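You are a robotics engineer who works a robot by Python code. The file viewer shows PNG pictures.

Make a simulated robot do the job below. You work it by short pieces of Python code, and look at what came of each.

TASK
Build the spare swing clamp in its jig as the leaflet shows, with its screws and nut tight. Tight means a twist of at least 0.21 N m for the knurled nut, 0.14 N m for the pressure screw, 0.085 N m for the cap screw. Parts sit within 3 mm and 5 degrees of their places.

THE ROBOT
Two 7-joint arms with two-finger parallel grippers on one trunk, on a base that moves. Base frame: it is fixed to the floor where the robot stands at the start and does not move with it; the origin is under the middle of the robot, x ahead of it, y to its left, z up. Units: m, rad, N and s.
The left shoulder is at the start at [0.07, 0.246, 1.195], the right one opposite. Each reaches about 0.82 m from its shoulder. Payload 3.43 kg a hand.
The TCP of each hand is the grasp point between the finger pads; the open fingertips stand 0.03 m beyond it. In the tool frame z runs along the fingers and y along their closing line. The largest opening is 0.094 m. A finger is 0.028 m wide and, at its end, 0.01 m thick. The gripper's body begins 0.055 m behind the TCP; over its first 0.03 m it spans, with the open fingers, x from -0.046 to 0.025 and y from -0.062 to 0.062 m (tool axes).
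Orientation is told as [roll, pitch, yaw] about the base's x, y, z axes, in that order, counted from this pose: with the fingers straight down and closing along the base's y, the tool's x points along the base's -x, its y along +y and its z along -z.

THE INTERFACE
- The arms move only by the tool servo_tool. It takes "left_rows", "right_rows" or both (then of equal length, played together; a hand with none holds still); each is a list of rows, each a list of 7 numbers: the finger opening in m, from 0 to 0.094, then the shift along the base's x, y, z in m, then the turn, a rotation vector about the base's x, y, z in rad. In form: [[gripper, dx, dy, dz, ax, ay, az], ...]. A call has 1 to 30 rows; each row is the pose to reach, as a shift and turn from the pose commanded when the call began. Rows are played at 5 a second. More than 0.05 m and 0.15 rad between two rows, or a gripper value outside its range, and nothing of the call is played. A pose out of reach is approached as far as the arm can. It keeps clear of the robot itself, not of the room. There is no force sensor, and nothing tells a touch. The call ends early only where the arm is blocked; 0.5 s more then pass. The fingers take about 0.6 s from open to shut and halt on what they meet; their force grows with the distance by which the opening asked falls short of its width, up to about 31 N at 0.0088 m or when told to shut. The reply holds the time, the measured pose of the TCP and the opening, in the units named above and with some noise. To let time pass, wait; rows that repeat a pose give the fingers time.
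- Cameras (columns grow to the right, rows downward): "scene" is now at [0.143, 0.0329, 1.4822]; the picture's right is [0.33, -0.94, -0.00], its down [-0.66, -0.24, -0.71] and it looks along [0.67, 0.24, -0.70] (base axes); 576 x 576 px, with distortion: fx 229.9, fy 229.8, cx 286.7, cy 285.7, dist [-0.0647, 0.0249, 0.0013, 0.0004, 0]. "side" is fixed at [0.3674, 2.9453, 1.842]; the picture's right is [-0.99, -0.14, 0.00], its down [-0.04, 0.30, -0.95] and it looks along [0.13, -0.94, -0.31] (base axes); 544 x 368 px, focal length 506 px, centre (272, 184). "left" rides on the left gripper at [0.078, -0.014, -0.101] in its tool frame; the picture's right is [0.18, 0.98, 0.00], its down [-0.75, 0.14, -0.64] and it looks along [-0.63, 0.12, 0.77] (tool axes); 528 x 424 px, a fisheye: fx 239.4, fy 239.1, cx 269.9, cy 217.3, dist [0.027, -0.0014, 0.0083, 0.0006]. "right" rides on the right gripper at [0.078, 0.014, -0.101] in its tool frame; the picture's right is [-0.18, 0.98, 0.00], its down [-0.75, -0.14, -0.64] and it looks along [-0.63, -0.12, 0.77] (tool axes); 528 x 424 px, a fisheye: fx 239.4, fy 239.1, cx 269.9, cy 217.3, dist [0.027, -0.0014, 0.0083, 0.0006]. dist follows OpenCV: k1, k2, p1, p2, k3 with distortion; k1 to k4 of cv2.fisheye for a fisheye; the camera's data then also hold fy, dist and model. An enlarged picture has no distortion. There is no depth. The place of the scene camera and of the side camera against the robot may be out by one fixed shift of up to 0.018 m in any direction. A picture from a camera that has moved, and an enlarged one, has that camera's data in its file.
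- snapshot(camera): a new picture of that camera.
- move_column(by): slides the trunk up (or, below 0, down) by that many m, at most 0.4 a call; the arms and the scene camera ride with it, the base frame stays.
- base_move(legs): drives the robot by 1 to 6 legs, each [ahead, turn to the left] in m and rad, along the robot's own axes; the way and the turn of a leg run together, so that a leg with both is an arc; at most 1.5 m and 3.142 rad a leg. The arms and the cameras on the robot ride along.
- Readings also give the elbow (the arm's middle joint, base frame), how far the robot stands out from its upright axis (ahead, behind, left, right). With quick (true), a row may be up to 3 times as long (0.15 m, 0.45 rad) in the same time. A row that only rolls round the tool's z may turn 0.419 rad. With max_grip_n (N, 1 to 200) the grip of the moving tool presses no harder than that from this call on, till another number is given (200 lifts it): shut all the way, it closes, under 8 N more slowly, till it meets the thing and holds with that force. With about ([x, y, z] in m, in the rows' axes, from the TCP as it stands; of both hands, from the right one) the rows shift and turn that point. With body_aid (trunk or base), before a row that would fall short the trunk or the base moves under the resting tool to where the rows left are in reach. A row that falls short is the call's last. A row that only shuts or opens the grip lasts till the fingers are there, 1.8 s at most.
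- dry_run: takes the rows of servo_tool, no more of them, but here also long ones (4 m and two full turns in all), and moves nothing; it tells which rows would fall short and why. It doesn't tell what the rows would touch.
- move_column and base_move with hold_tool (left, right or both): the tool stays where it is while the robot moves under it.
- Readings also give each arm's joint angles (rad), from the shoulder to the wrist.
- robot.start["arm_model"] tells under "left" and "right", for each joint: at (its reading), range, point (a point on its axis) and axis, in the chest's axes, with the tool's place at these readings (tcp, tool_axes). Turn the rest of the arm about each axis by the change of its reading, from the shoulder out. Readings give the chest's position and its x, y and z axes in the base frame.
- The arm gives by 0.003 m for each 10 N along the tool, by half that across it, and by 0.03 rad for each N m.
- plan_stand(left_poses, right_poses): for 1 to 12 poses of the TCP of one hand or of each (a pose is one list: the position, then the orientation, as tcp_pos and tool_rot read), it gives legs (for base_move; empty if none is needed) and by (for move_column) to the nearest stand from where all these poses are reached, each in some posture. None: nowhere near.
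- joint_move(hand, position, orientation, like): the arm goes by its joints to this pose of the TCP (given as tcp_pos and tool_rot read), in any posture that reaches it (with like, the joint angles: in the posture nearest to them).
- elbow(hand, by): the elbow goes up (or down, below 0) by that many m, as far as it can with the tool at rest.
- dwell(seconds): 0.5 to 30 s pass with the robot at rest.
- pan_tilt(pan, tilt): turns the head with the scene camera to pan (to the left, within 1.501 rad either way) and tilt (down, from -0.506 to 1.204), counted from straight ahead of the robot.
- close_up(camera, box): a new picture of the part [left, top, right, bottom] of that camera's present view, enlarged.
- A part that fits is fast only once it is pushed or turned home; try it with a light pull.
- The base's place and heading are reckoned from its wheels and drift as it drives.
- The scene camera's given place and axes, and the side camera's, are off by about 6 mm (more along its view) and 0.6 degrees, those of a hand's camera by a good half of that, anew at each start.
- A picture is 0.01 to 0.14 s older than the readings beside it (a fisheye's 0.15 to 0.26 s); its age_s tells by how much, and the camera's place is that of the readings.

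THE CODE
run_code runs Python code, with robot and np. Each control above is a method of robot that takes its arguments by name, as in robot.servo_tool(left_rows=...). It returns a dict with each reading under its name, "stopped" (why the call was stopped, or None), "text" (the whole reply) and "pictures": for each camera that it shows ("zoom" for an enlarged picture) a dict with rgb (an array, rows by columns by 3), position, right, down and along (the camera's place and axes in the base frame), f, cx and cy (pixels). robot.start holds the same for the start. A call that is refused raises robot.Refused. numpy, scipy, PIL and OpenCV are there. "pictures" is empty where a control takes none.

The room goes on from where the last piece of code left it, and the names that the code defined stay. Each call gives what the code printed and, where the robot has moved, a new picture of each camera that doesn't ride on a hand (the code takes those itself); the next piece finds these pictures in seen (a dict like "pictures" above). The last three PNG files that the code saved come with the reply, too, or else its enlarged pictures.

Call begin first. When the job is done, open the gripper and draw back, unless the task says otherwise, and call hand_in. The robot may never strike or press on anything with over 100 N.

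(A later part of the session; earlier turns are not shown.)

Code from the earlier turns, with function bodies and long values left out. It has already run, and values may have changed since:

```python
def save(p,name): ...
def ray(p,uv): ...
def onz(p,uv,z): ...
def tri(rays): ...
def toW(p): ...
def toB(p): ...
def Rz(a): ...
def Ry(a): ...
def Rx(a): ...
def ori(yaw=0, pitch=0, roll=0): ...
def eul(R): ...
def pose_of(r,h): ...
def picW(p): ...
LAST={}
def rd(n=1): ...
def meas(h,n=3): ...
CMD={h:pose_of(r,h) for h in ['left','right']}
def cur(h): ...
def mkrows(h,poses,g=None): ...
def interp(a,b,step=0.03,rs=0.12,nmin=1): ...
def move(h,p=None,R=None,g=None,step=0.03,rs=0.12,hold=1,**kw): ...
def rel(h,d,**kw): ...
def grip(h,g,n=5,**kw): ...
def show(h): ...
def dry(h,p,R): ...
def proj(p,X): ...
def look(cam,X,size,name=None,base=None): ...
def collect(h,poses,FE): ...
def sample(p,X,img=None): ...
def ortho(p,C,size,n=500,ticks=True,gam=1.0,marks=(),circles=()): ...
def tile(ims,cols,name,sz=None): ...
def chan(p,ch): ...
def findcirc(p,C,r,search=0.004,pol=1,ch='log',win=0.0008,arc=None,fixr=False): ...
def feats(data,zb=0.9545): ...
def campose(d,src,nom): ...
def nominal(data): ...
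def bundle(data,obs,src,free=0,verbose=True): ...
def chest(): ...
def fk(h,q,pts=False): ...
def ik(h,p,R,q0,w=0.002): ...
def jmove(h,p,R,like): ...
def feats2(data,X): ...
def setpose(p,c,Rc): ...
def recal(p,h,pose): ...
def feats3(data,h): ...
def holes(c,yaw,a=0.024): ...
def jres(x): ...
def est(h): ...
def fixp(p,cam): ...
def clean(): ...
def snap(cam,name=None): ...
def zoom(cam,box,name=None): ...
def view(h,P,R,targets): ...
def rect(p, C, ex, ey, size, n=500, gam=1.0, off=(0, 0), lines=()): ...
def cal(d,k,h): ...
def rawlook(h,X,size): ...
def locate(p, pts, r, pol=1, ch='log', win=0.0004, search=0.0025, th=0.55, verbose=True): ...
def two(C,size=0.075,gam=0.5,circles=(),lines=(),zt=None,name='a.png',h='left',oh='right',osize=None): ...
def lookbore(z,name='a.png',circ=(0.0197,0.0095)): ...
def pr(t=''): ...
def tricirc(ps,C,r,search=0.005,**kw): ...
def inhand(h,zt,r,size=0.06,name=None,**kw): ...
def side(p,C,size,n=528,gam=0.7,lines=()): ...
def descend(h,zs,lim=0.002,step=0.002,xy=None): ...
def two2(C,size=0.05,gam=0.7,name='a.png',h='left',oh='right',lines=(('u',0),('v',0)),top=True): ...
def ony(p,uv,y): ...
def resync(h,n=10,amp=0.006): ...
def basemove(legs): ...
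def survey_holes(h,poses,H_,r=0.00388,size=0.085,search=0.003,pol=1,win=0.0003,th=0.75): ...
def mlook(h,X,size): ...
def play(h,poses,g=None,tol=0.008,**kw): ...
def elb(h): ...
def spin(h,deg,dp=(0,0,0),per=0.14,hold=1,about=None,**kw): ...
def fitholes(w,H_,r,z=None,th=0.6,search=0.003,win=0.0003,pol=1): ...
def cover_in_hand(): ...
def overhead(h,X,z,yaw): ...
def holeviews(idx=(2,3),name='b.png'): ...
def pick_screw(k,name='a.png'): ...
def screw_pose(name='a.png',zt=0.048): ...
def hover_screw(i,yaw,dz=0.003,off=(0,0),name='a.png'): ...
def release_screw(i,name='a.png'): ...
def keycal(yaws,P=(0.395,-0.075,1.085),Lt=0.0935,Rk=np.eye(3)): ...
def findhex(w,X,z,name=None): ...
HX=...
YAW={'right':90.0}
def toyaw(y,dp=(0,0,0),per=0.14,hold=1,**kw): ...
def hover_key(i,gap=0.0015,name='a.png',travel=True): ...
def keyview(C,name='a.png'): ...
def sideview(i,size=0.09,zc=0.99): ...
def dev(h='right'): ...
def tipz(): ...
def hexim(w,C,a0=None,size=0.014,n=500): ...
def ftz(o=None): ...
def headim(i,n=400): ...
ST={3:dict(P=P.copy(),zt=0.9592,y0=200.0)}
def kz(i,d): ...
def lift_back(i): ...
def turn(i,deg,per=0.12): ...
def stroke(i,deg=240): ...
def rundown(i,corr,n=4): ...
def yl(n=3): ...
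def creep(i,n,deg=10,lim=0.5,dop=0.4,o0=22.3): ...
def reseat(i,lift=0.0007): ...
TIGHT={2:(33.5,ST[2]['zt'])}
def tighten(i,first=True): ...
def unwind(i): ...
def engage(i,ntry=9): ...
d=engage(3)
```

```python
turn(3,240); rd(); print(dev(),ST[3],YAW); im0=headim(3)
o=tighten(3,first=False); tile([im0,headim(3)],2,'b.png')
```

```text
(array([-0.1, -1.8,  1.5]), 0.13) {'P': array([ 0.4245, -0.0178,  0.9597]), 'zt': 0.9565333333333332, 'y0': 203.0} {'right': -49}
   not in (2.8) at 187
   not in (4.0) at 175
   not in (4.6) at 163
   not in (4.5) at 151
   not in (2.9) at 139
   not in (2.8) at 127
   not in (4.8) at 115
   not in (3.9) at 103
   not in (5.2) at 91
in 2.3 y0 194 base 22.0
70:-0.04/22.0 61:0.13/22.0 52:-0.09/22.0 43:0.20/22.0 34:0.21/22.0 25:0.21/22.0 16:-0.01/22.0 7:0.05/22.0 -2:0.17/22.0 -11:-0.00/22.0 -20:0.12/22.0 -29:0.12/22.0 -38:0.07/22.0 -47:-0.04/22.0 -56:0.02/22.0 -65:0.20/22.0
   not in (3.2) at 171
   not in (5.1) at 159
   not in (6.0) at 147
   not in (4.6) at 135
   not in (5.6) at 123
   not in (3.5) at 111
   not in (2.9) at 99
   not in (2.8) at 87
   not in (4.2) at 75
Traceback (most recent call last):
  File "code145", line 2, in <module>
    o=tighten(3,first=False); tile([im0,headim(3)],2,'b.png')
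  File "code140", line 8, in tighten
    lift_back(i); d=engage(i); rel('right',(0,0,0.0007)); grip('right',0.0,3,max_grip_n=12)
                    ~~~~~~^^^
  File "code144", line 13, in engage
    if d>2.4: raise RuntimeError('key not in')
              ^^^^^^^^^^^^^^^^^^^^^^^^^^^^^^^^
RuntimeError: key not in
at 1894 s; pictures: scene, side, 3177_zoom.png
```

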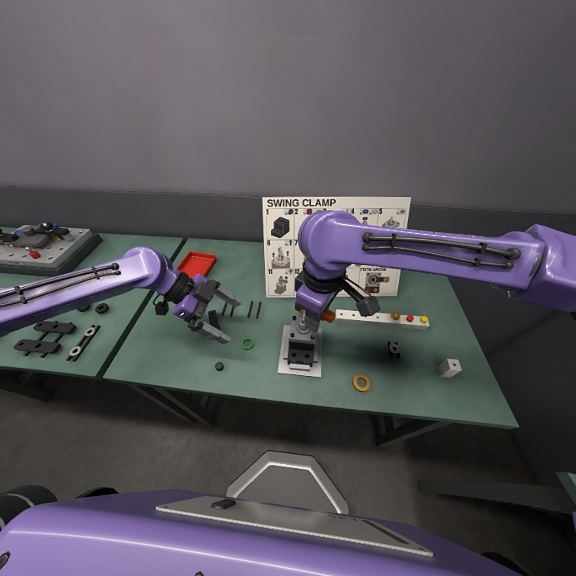

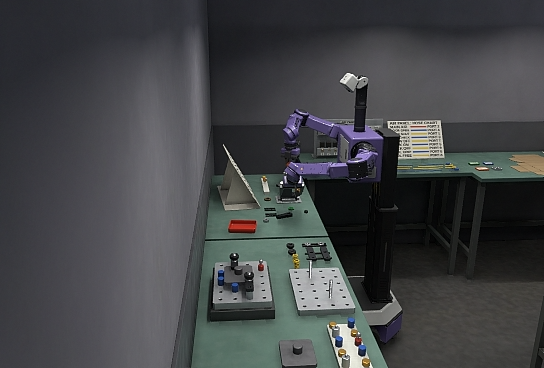

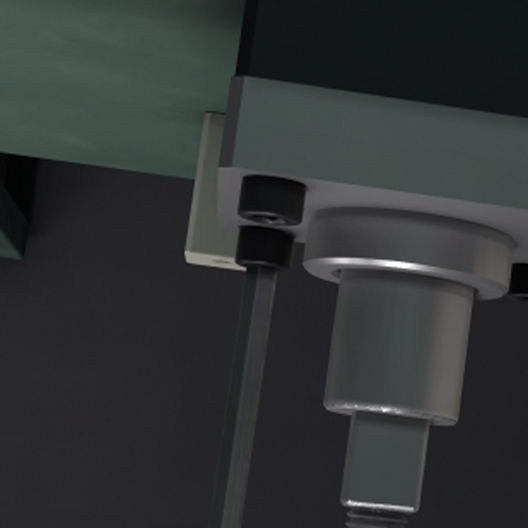

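```python
print(YAW,dev())
LT=0.0937
def engage(i,ntry=9,thr=2.7):
    s=ST[i]
    move('right',kz(i,0.0005),step=0.002); move('right',kz(i,-0.0022),step=0.0015)
    toyaw(YAW['right']-14,per=0.04); move('right',kz(i,-0.0050),step=0.0015); rd(); d=dev()[0][2]
    k=0
    while d>thr and k<ntry:
        k+=1; print('   not in (%.1f) at %.0f'%(d,YAW['right']))
        move('right',kz(i,0.001),step=0.003); toyaw(YAW['right']-7,per=0.14)
        move('right',kz(i,-0.0022),step=0.0015); toyaw(YAW['right']-5,per=0.03)
        move('right',kz(i,-0.0050),step=0.0015); rd(); d=dev()[0][2]
    if d>thr: raise RuntimeError('key not in')
    return d
move('right',kz(3,0.003),step=0.002); toyaw(158); move('right',kz(3,0.0012),step=0.002); rd(); print(dev())
keyview(np.r_[ST[3]['P'][:2],ST[3]['zt']],'b.png')
d=engage(3); print(d,YAW,ST[3]); keyview(np.r_[ST[3]['P'][:2],ST[3]['zt']],'a.png')
```

```text
{'right': 63} (array([ 0.4, -1.4,  4.8]), 0.14)
(array([-1.4, -0.2,  2. ]), 0.08)
   not in (3.5) at 144
   not in (4.4) at 132
   not in (3.2) at 120
   not in (4.1) at 108
   not in (3.1) at 96
   not in (4.2) at 84
   not in (3.3) at 72
   not in (5.2) at 60
   not in (3.0) at 48
Traceback (most recent call last):
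  File "code146", line 17, in <module>
    d=engage(3); print(d,YAW,ST[3]); keyview(np.r_[ST[3]['P'][:2],ST[3]['zt']],'a.png')
  File "code146", line 13, in engage
    if d>thr: raise RuntimeError('key not in')
              ^^^^^^^^^^^^^^^^^^^^^^^^^^^^^^^^
RuntimeError: key not in
at 1947 s; pictures: scene, side, b.png
```

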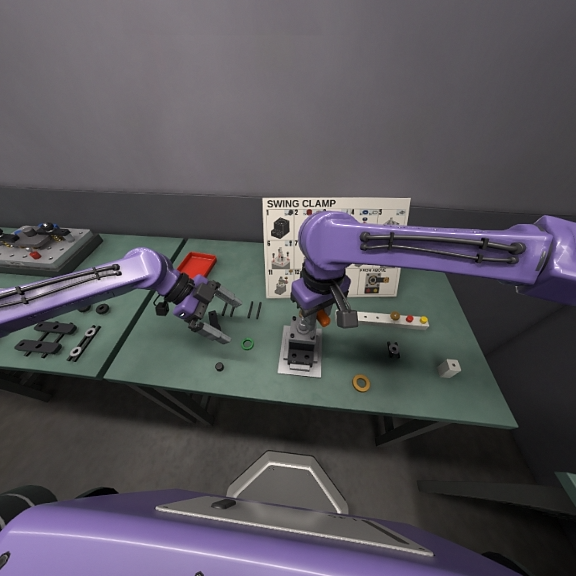

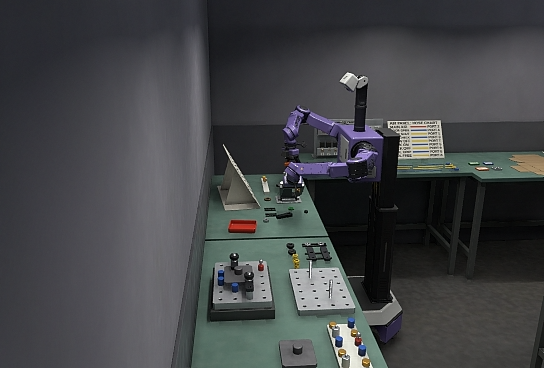

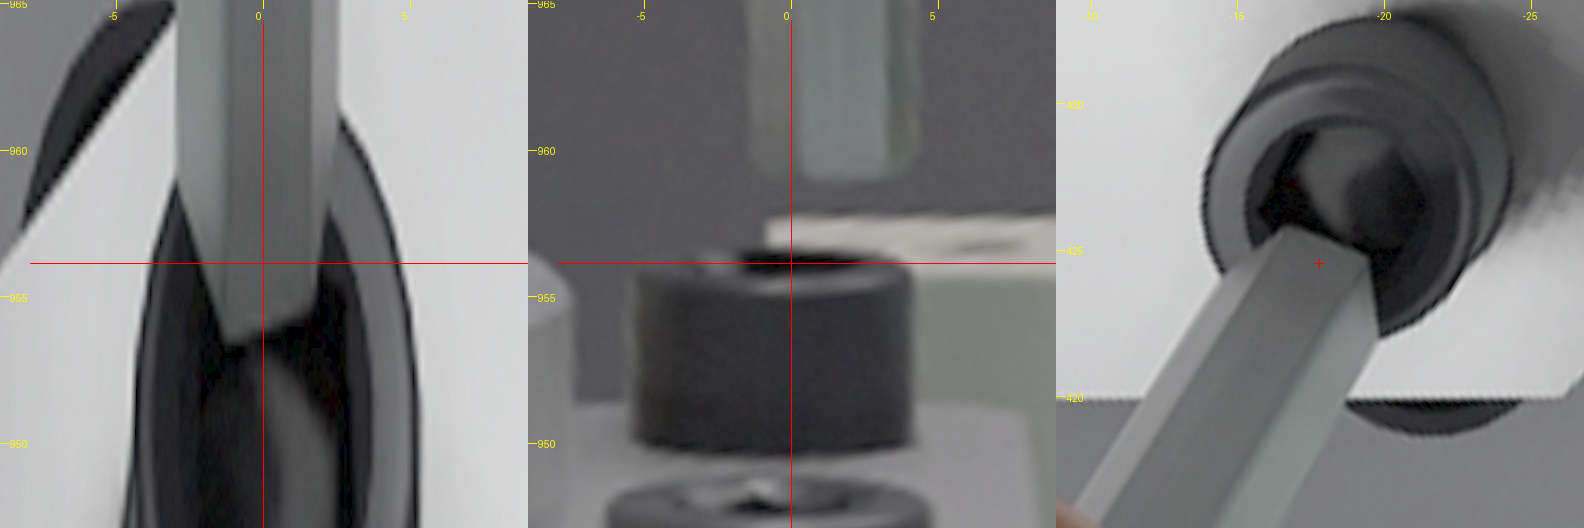

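```python
print(YAW,dev())
move('right',kz(3,0.004),step=0.002); rd(); print(dev())
for y in (70,100,130,160,190):
    toyaw(y); rd(); print(y,dev(),LAST['r']['right_opening'],LAST['r']['chest position'],LAST['r']['right_joint angles'], dev('left'))
```

```text
{'right': 36} (array([0.3, 0.9, 3.8]), 0.1)
(array([ 0.3, -0.7,  1.7]), 0.1)
70 (array([-0.3,  0.3,  1.4]), 0.07) 0.0215 [0.2169, 0.1834, 1.1722] [1.911, 0.466, 1.433, 1.862, -0.703, -1.813, 0.73] (array([ 1.5, -1.1, -0.9]), 0.03)
100 (array([-0.5,  0.6,  1.6]), -0.25) 0.0215 [0.2168, 0.1834, 1.1726] [1.805, 0.473, 1.539, 1.866, -0.73, -1.923, 0.29] (array([ 1.4, -0.9, -0.9]), 0.03)
130 (array([ 0.3, -0.9,  2.2]), 0.0) 0.0215 [0.2169, 0.1834, 1.1726] [1.7, 0.473, 1.644, 1.864, -0.735, -2.042, -0.166] (array([ 1.5, -1.1, -1. ]), 0.08)
160 (array([ 0. , -1.2,  1.7]), -0.26) 0.0215 [0.2168, 0.1834, 1.1722] [1.609, 0.461, 1.737, 1.861, -0.733, -2.154, -0.611] (array([ 1.4, -1. , -0.9]), 0.12)
190 (array([-0.5, -0.9,  2.1]), -0.11) 0.0215 [0.2169, 0.1834, 1.1722] [1.538, 0.447, 1.808, 1.864, -0.726, -2.246, -1.07] (array([ 1.5, -1. , -1. ]), 0.12)
at 1958 s; pictures: scene, side
```

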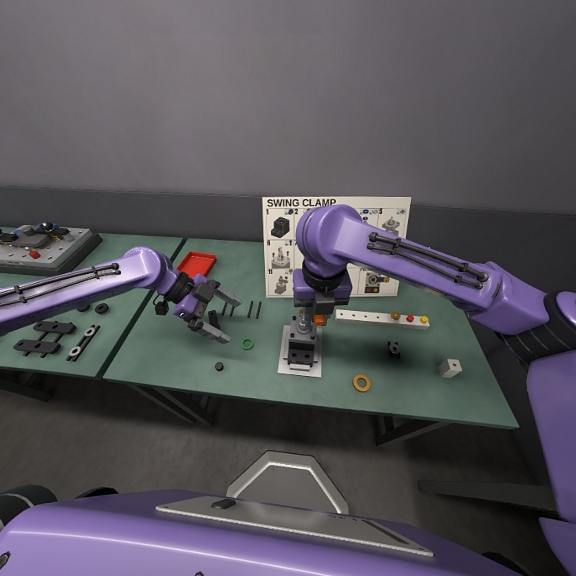

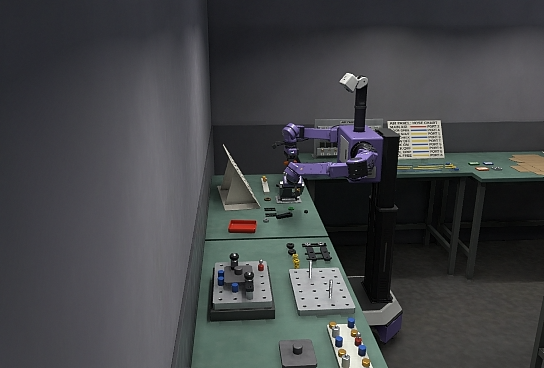

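```python
rel('right',(0,0,0.025),step=0.01); toyaw(130)
resync('right',12); resync('left',10)
print(eul(CMD['right'][1]),eul(CMD['left'][1]))
move('right',kz(3,0.012),ori(130),step=0.01); toyaw(165); move('right',kz(3,0.0015),step=0.002); rd(); print(dev(),dev('left'))
keyview(np.r_[ST[3]['P'][:2],ST[3]['zt']],'a.png')
```

```text
right resync [-0.15 -0.38  1.59] [1.15 0.98 0.91] [0.83 0.87 0.82]
left resync [ 0.16 -0.35 -0.04] [ 0.08 -0.78 -1.65] [0.51 1.22 0.59]
[130.0523  -0.0866   0.0008] [-90.1349 -41.9953   0.0605]
(array([ 0.1, -0.5, -1.7]), -0.27) (array([-0.4, -1.4, -1.1]), -0.17)
at 1987 s; pictures: scene, side, a.png
```

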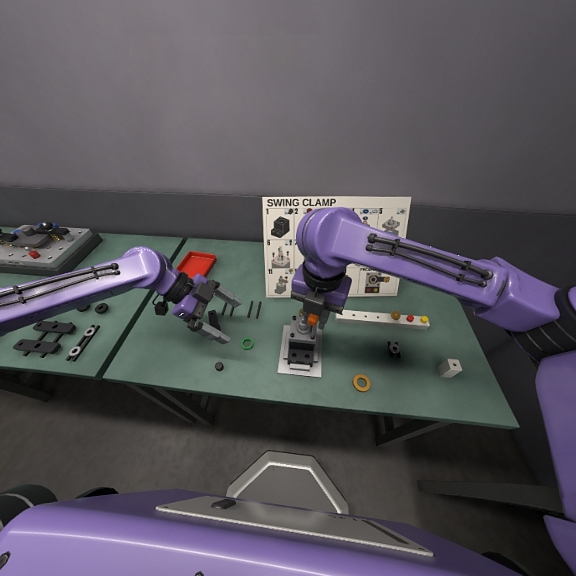

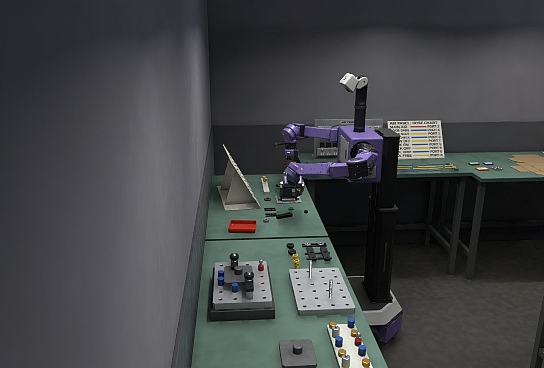

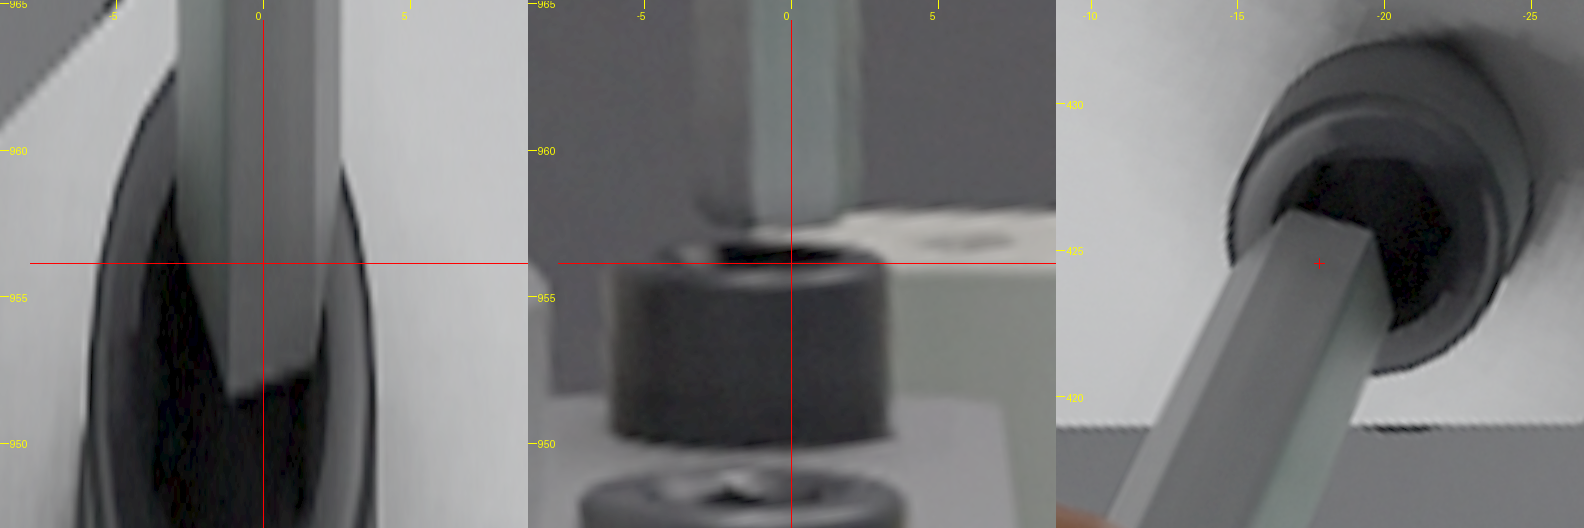

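```python
ST[3]['P']=ST[3]['P']+np.array([0.0008,-0.0011,0])
move('right',kz(3,0.002),step=0.002); toyaw(200); move('right',kz(3,0.0012),step=0.002); rd(); print(dev())
keyview(np.r_[ST[3]['P'][:2],ST[3]['zt']],'b.png')
def press_turn(i,yend=-66):
    move('right',kz(i,-0.0022),step=0.0015); toyaw(YAW['right']-14,per=0.04); move('right',kz(i,-0.0050),step=0.0015)
    grip('right',0.0,3,max_grip_n=12); a,o0=yl(1); print('base',o0,dev()); out=[]; hit=False
    while YAW['right']-9>=yend:
        turn(i,9,per=0.06); a,o=yl(1); out.append('%.0f:%.2f/%.1f/%.1f'%(YAW['right'],a,o,dev()[0][2]))
        if o>22.6 or a>0.7: hit=True; break
    print(' '.join(out)); print('zt',ST[i]['zt'])
    if hit:
        grip('right',0.0,4,max_grip_n=17); a,o=yl(2); print('17N',a,o)
        for k in range(4):
            if o>22.9: break
            turn(i,3,per=0.04); a,o=yl(2); print(YAW['right'],a,o)
    return hit
print(press_turn(3)); keyview(np.r_[ST[3]['P'][:2],0.956],'a.png')
```

```text
(array([-0.4,  0.5,  0.4]), 0.03)
base 22.2 (array([-0.6,  0.3,  4.2]), -0.01)
177:0.11/22.2/4.0 168:-0.24/22.2/4.0 159:-0.06/22.2/3.9 150:0.06/22.2/1.7 141:0.12/22.2/1.7 132:-0.05/22.2/1.7 123:-0.04/22.2/1.7 114:0.13/22.2/1.8 105:-0.03/22.2/1.7 96:0.08/22.2/1.7 87:-0.14/22.2/1.7 78:0.15/22.2/1.8 69:-0.07/22.2/1.4 60:-0.07/22.2/1.4 51:0.11/22.2/1.4 42:-0.06/22.2/1.5 33:-0.17/22.2/1.5 24:-0.05/22.2/1.5 15:0.01/22.2/1.5 6:-0.04/22.2/1.6 -3:0.19/22.2/1.6 -12:0.14/22.2/1.6 -21:0.03/22.2/1.5 -30:0.09/22.2/1.6 -39:-0.08/22.1/1.5 -48:-0.24/22.1/1.5 -57:-0.12/22.1/1.5 -66:-0.00/22.2/1.6
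zt 0.9554333333333309
False
at 2038 s; pictures: scene, side, b.png, a.png
```

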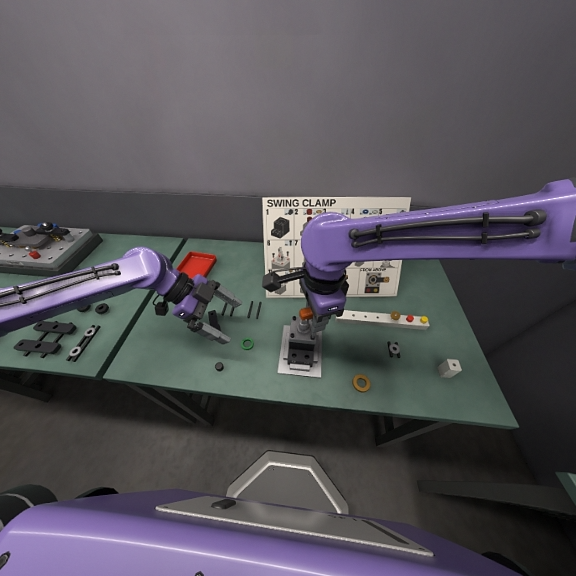

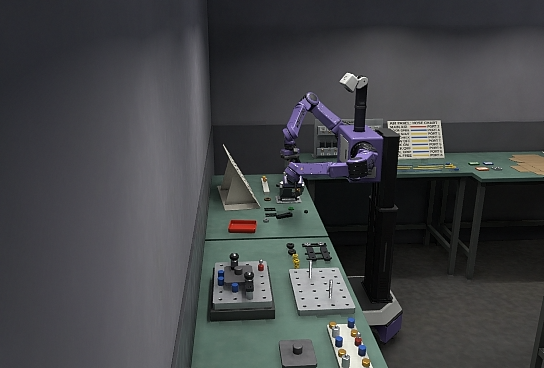

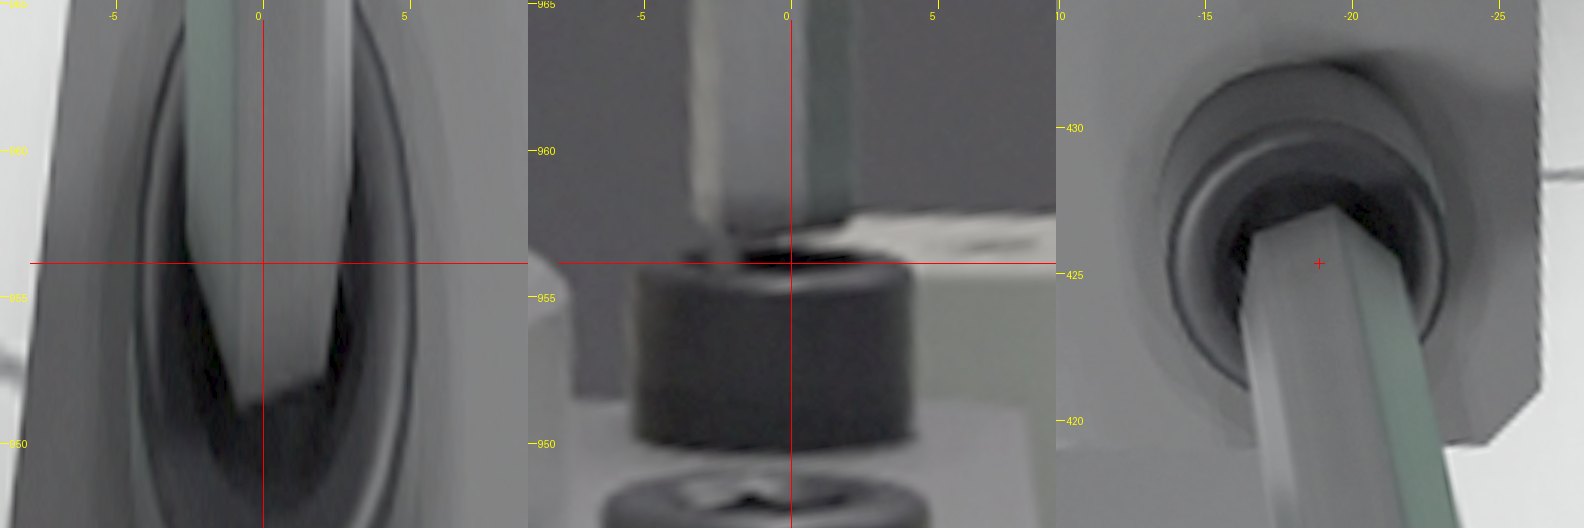

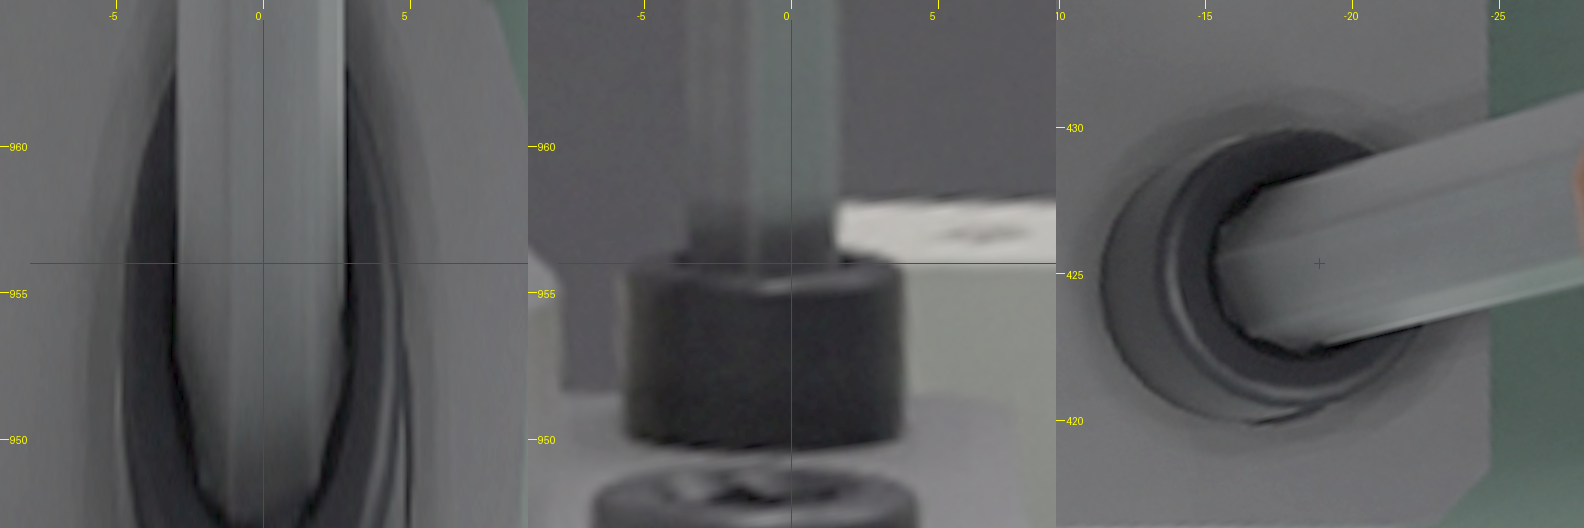

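```python
def again(i):
    y=YAW['right']+3
    while y+60<=205: y+=60
    toyaw(YAW['right']+3,per=0.05); grip('right',0.0,2,max_grip_n=31)
    move('right',kz(i,0.003),step=0.003); toyaw(y+7); move('right',kz(i,0.0008),step=0.002)
    return press_turn(i)
print(again(3)); keyview(np.r_[ST[3]['P'][:2],0.956],'a.png')
```

```text
base 21.8 (array([-0.6, -1.6,  3.3]), -0.16)
161:-0.11/21.8/3.4 152:0.23/21.8/3.4 143:0.18/21.8/4.1 134:0.01/21.8/3.3 125:0.19/21.8/0.6 116:0.08/21.8/0.6 107:0.09/21.9/0.6 98:0.03/22.2/2.1 89:-0.13/22.2/2.1 80:-0.13/23.2/2.1
zt 0.9551833333333304
17N -0.07230157525789632 23.099999999999998
True
at 2070 s; pictures: scene, side, a.png
```

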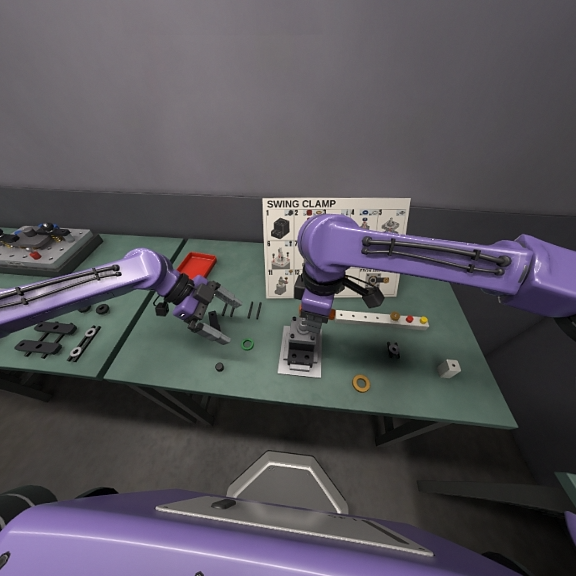

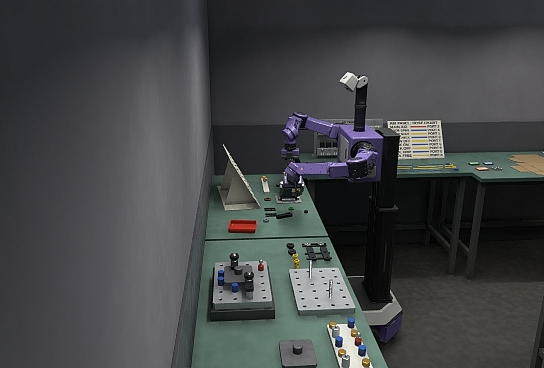

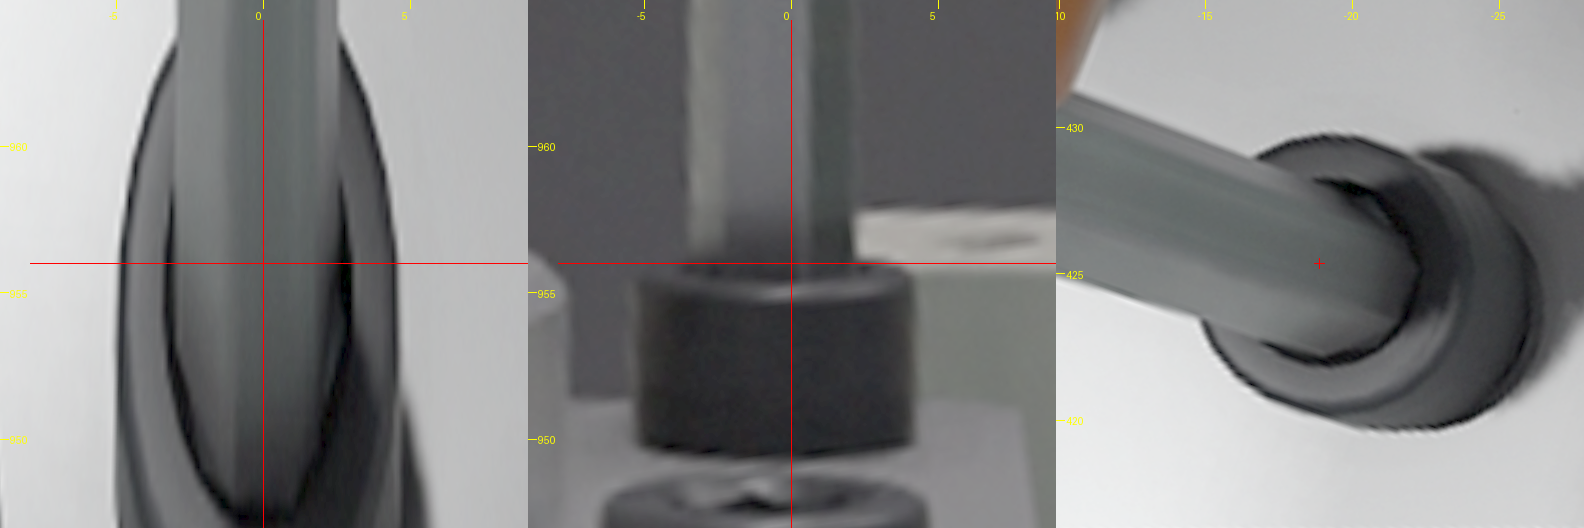

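```python
for k in range(3):
    turn(3,3,per=0.04); a,o=yl(2); print(YAW['right'],a,o)
    if o>24: break
```

```text
77 -0.05159617050979934 23.400000000000002
74 0.14072415274399808 23.25
71 -0.010529179781260332 23.2
at 2075 s; pictures: scene, side
```

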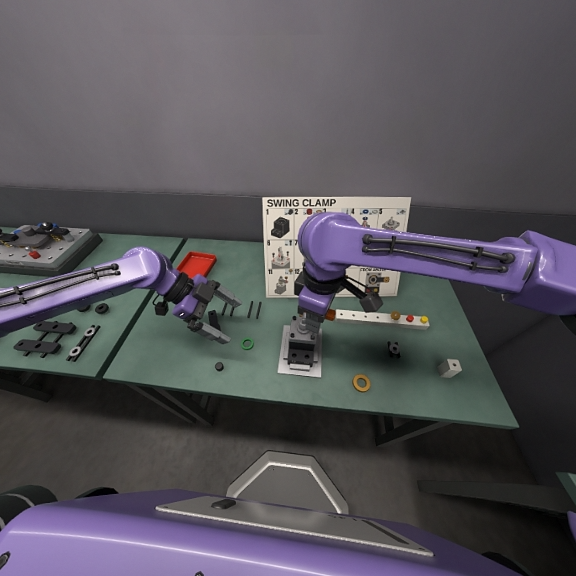

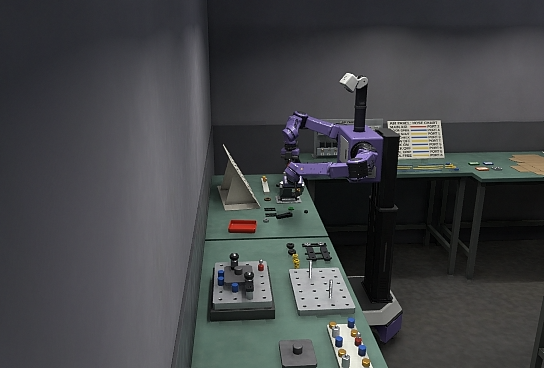

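```python
for k in range(14):
    turn(3,4,per=0.04); a,o=yl(1); print(YAW['right'],round(a,2),o,dev()[0],LAST['r']['right_joint angles'][6])
    if o>24.5: break
keyview(np.r_[ST[3]['P'][:2],0.956],'a.png'); save(snap('right'),'b.png')
```

```text
67 -0.19 23.599999999999998 [-0.6  0.2  2.2] 0.784
63 0.03 23.7 [-0.6  0.2  2.2] 0.84
59 -0.04 23.7 [-0.7  0.2  2.2] 0.897
55 -0.05 24.5 [-0.6  0.3  2.2] 0.953
51 -0.24 24.5 [-0.7  0.3  2.2] 1.028
47 0.1 24.6 [-0.7  0.3  2.2] 1.084
at 2083 s; pictures: scene, side, a.png, b.png
```

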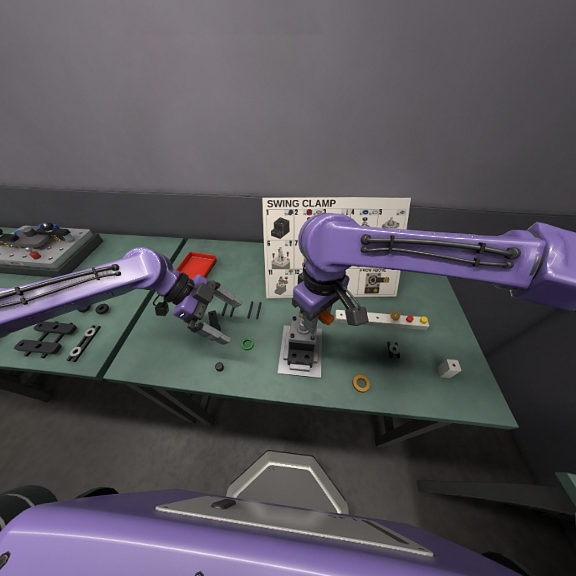

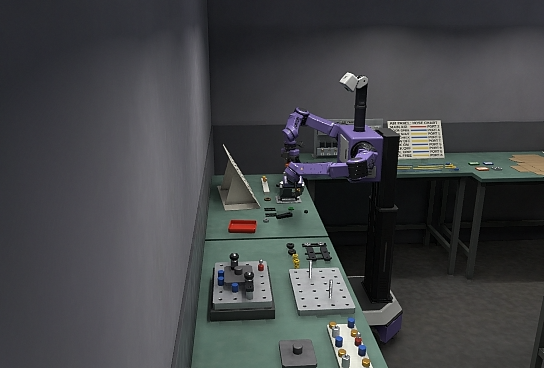

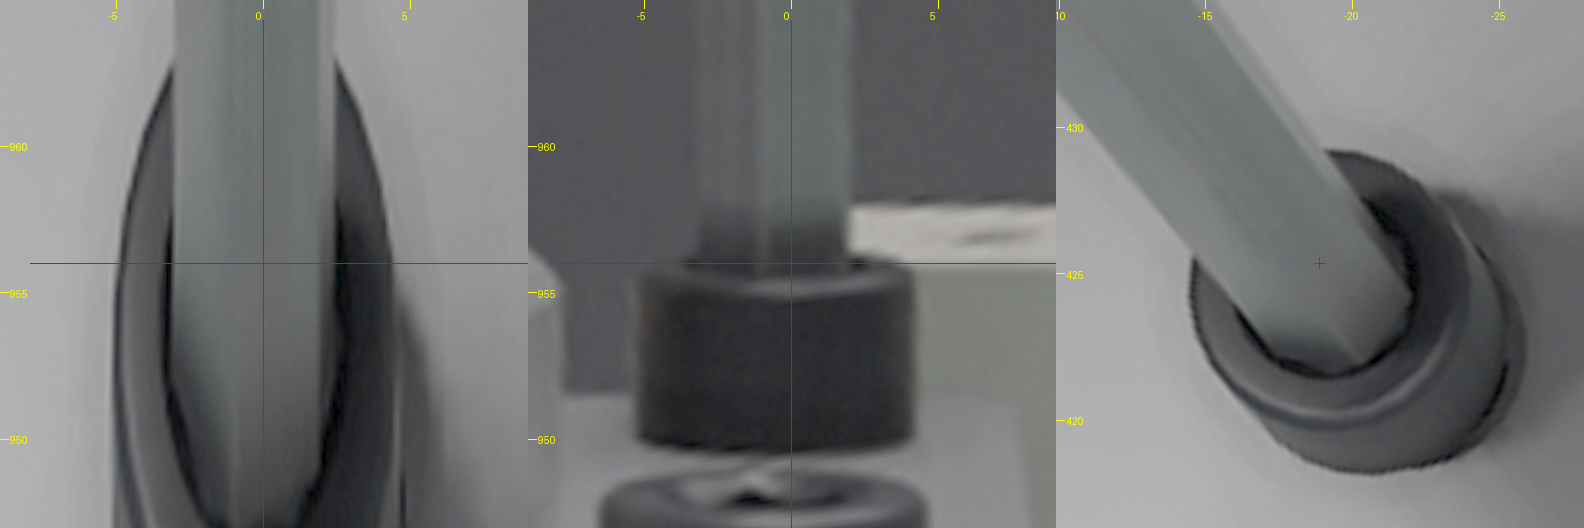

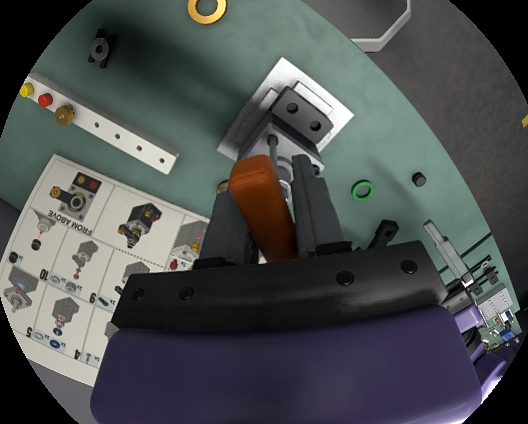

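```python
for k in range(5):
    toyaw(YAW['right']+2.5,per=0.04); a,o=yl(1); print('unwind',YAW['right'],round(a,2),o)
    if o<22.15: break
for k in range(16):
    turn(3,4,per=0.04); a,o=yl(1); print(YAW['right'],round(a,2),o,dev()[0],LAST['r']['right_joint angles'][6])
    if o>24.5: break
keyview(np.r_[ST[3]['P'][:2],0.956],'a.png')
```

```text
unwind 49.5 -0.17 23.599999999999998
unwind 52.0 -0.15 22.599999999999998
unwind 54.5 -0.07 22.1
50.5 0.21 23.0 [-0.6  0.3  2.2] 1.019
46.5 -0.15 23.5 [-0.6  0.4  2.2] 1.096
42.5 0.19 23.599999999999998 [-0.6  0.2  2.2] 1.147
38.5 -0.17 24.0 [-0.7  0.3  2.3] 1.21
34.5 -0.01 24.5 [-0.6  0.4  2.3] 1.264
30.5 -0.36 24.9 [-0.6  0.4  2.3] 1.337
at 2096 s; pictures: scene, side, a.png
```

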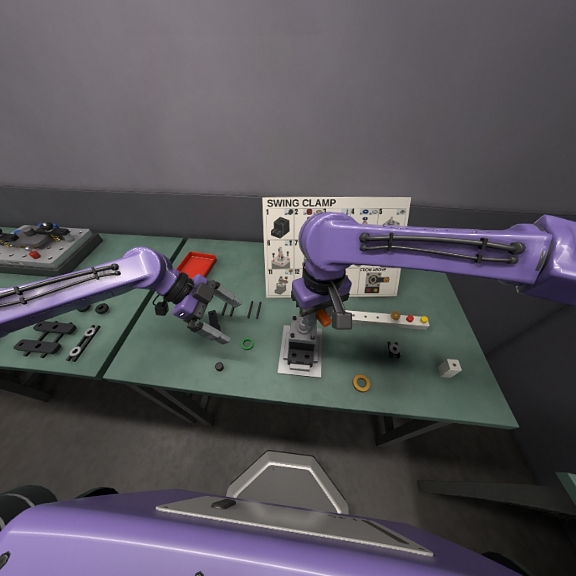

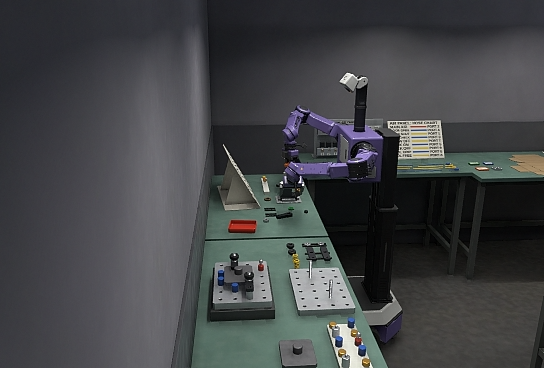

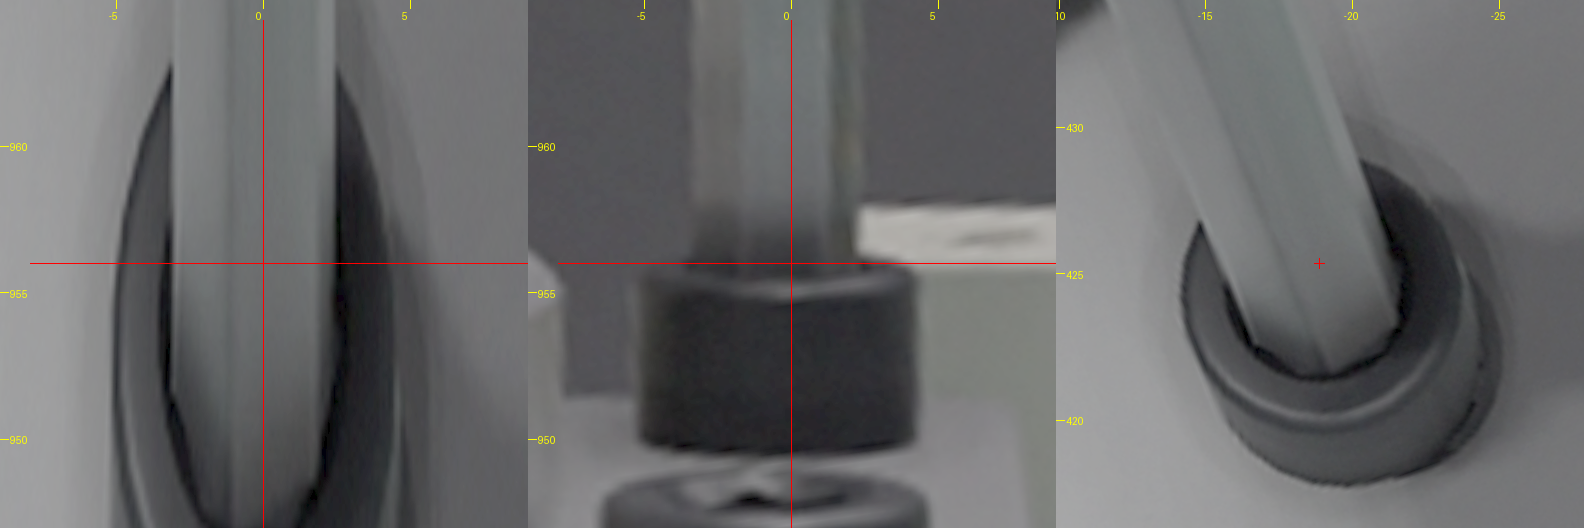

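```python
tt=[]
for k in range(3):
    robot.dwell(seconds=2.0); tt.append(yl(1))
print(tt)
unwind(3); print(TIGHT)
Pk=CMD['right'][0].copy()
C=np.r_[ST[3]['P'][:2]+[0,0.0005],0.9547]
move('right',Pk+[0,0.007,0.003],step=0.004); rd()
w=look('right',C,0.025); ims=[hexim(w,C)]
toyaw(150); move('right',Pk+[-0.006,0.003,0.003],step=0.004); rd()
w=look('right',C,0.025); ims.append(hexim(w,C))
toyaw(30); move('right',Pk+[0.003,0.005,0.003],step=0.004); rd()
w=look('right',C,0.025); ims.append(hexim(w,C))
tile(ims,3,'a.png')
```

```text
[(np.float64(-0.0759410215974713), np.float64(24.8)), (np.float64(-0.07594107222487058), np.float64(24.5)), (np.float64(0.03853586314687033), np.float64(24.5))]
unwind 33.0 0.0 23.400000000000002
unwind 35.5 -0.09 22.599999999999998
unwind 38.0 -0.3 22.2
unwind 40.5 -0.11 22.2
unwind 43.0 0.09 22.2
unwind 45.5 0.16 22.2
(np.float64(0.08146873734686087), np.float64(21.8))
{2: (33.5, np.float64(0.9553222222222235)), 1: (1.5, np.float64(0.9553666666666644)), 3: (46.5, 0.9550249999999973)}
at 2128 s; pictures: scene, side, a.png
```

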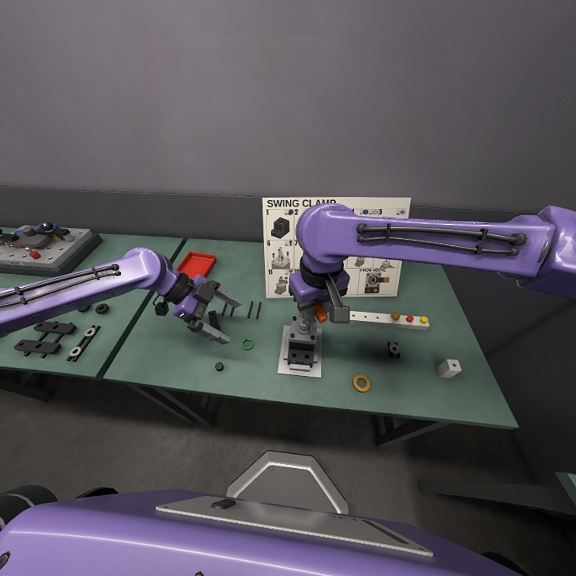

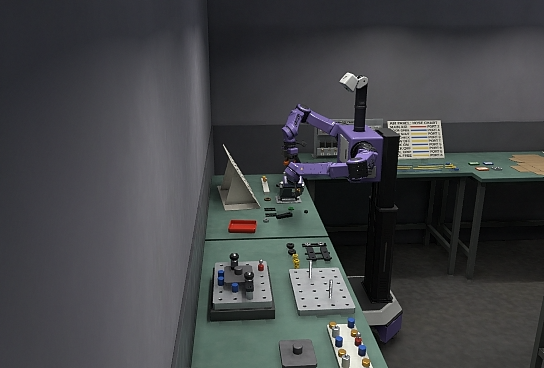

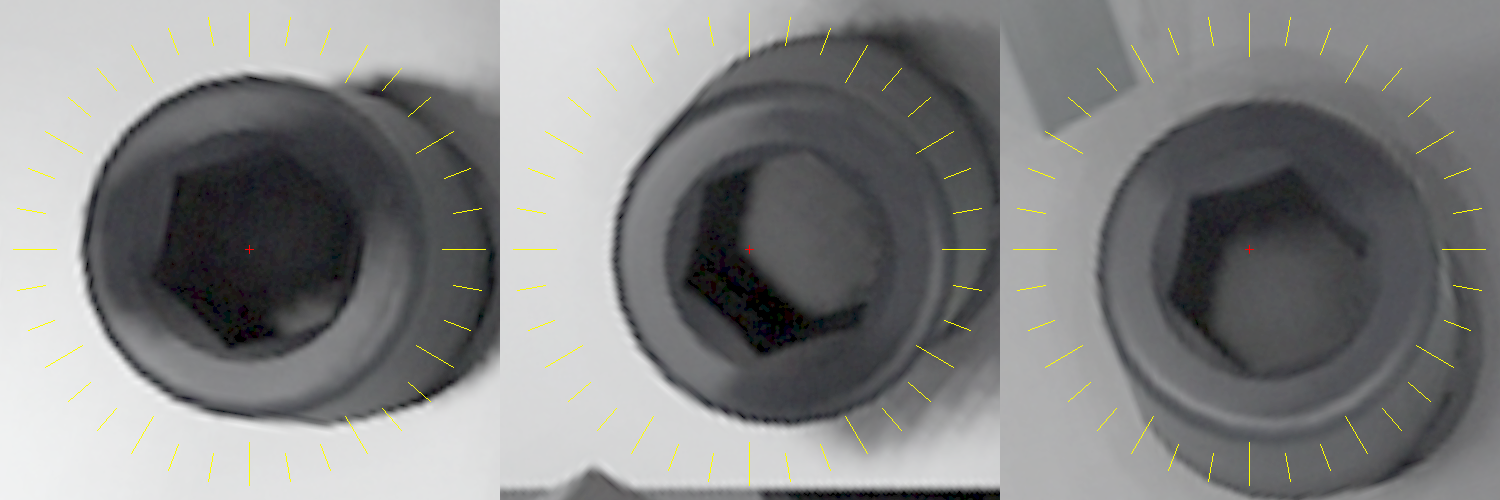

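```python
def final(i,ystart,yend=-66,deg=6):
    move('right',kz(i,0.004),step=0.003); toyaw(ystart+6); move('right',kz(i,0.001),step=0.002); rd(); d0=dev()[0][2]
    move('right',kz(i,-0.0022),step=0.0015); toyaw(YAW['right']-6,per=0.04); move('right',kz(i,-0.0050),step=0.0015)
    grip('right',0.0,3,max_grip_n=12); a,o0=yl(1); print('base',o0,d0,dev()); out=[]; hit=False
    while YAW['right']-deg>=yend:
        turn(i,deg if o0+0.5>LAST['r']['right_opening']*1e3 else 3,per=0.05); a,o=yl(1); out.append('%.0f:%.2f/%.1f/%.1f'%(YAW['right'],a,o,dev()[0][2]))
        if o>23.7 or a>0.8: hit=True; break
    print(' '.join(out)); print('zt',ST[i]['zt'],yl(3))
    return hit,o
def release(i,o):
    toyaw(YAW['right']+(o-22.1)/0.42+1.5,per=0.04); print('unwound',YAW['right'],yl(1))
    move('right',kz(i,0.005),step=0.0015); grip('right',0.0,4,max_grip_n=31); print(yl(1),dev()); TIGHT[i]=(YAW['right'],ST[i]['zt'])
ST[3]['zt']=0.9553; ST[3]['P']=np.array([0.4252,-0.0186,0.96])
hit,o=final(3,137,yend=60,deg=4); print(hit,o)
keyview(np.r_[ST[3]['P'][:2],0.956],'a.png')
```

```text
base 21.8 1.3 (array([ 1.2, -0.4,  3.9]), -0.01)
133:0.04/21.8/3.5 129:-0.03/21.8/3.5 125:0.13/21.8/3.4 121:0.01/21.8/3.4 117:0.06/21.8/3.4 113:0.10/21.8/0.7 109:0.03/21.8/0.3 105:0.08/21.8/1.0 101:0.13/21.8/0.8 97:0.46/21.9/0.7 93:-0.12/23.1/0.7 90:0.18/23.9/0.7
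zt 0.9551694444444448 (np.float64(0.12637567854600826), np.float64(23.900000000000002))
True 23.900000000000002
at 2155 s; pictures: scene, side, a.png
```

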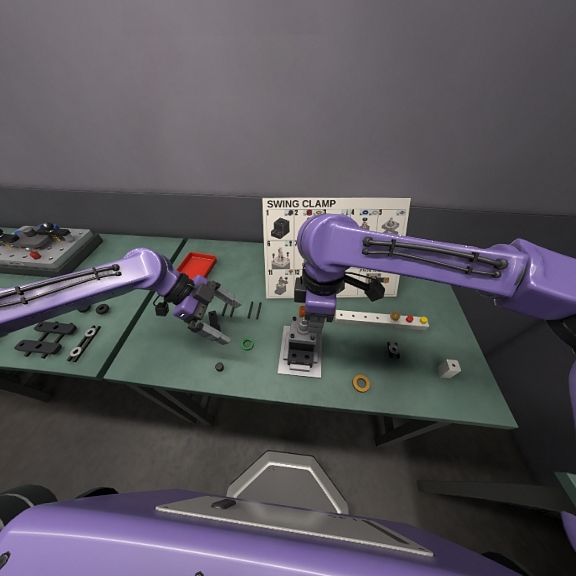

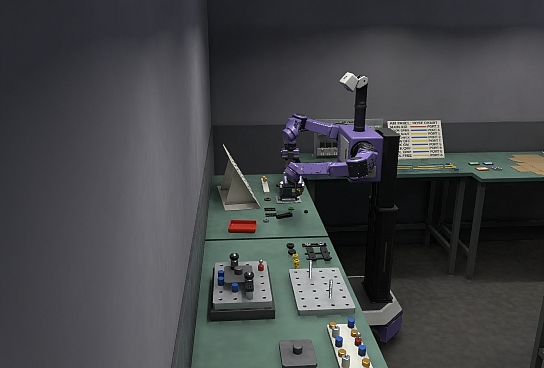

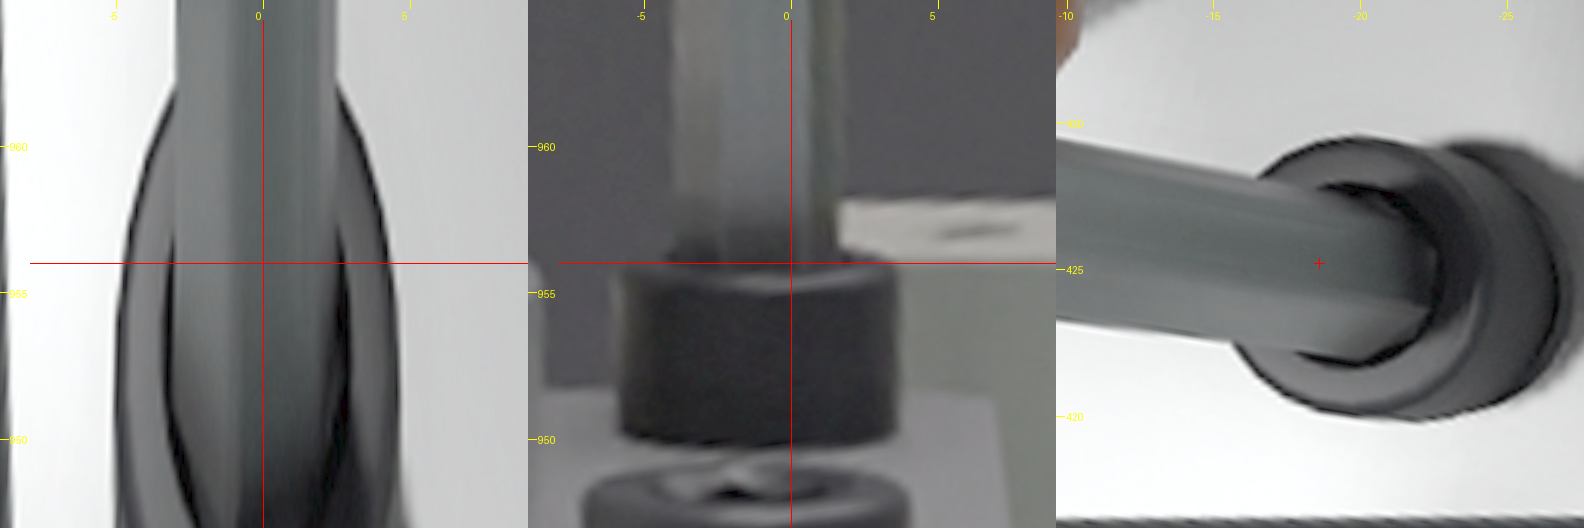

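```python
toyaw(YAW['right']+7,per=0.04); print('unwound',YAW['right'],yl(1))
grip('right',0.0,4,max_grip_n=31); print(yl(1))
b0=[]
for k in range(6):
    toyaw(YAW['right']+(1 if k%2==0 else -1),per=0.04); b0.append(round(yl(1)[0],2))
print('free',b0)
L=[]
for k in range(12):
    toyaw(YAW['right']-1,per=0.04); a1=dev()[1]; a,o=yl(1); L.append(a); print(YAW['right'],a1,round(a,2),o)
    if len(L)>1 and np.mean(L[-2:])>0.55 or o>22.6: break
robot.dwell(seconds=3); print(yl(2))
```

```text
unwound 97 (np.float64(-0.3420189353684053), np.float64(22.2))
(np.float64(-0.05525445074299252), np.float64(21.6))
free [np.float64(-0.14), np.float64(0.06), np.float64(0.09), np.float64(0.17), np.float64(-0.25), np.float64(0.12)]
96 0.49 0.26 21.6
95 0.4 0.23 21.6
94 0.65 0.37 21.9
93 0.51 0.16 22.1
92 0.3 0.13 22.599999999999998
91 0.27 0.1 23.3
(np.float64(0.0429649781003503), np.float64(23.400000000000002))
at 2175 s; pictures: scene, side
```

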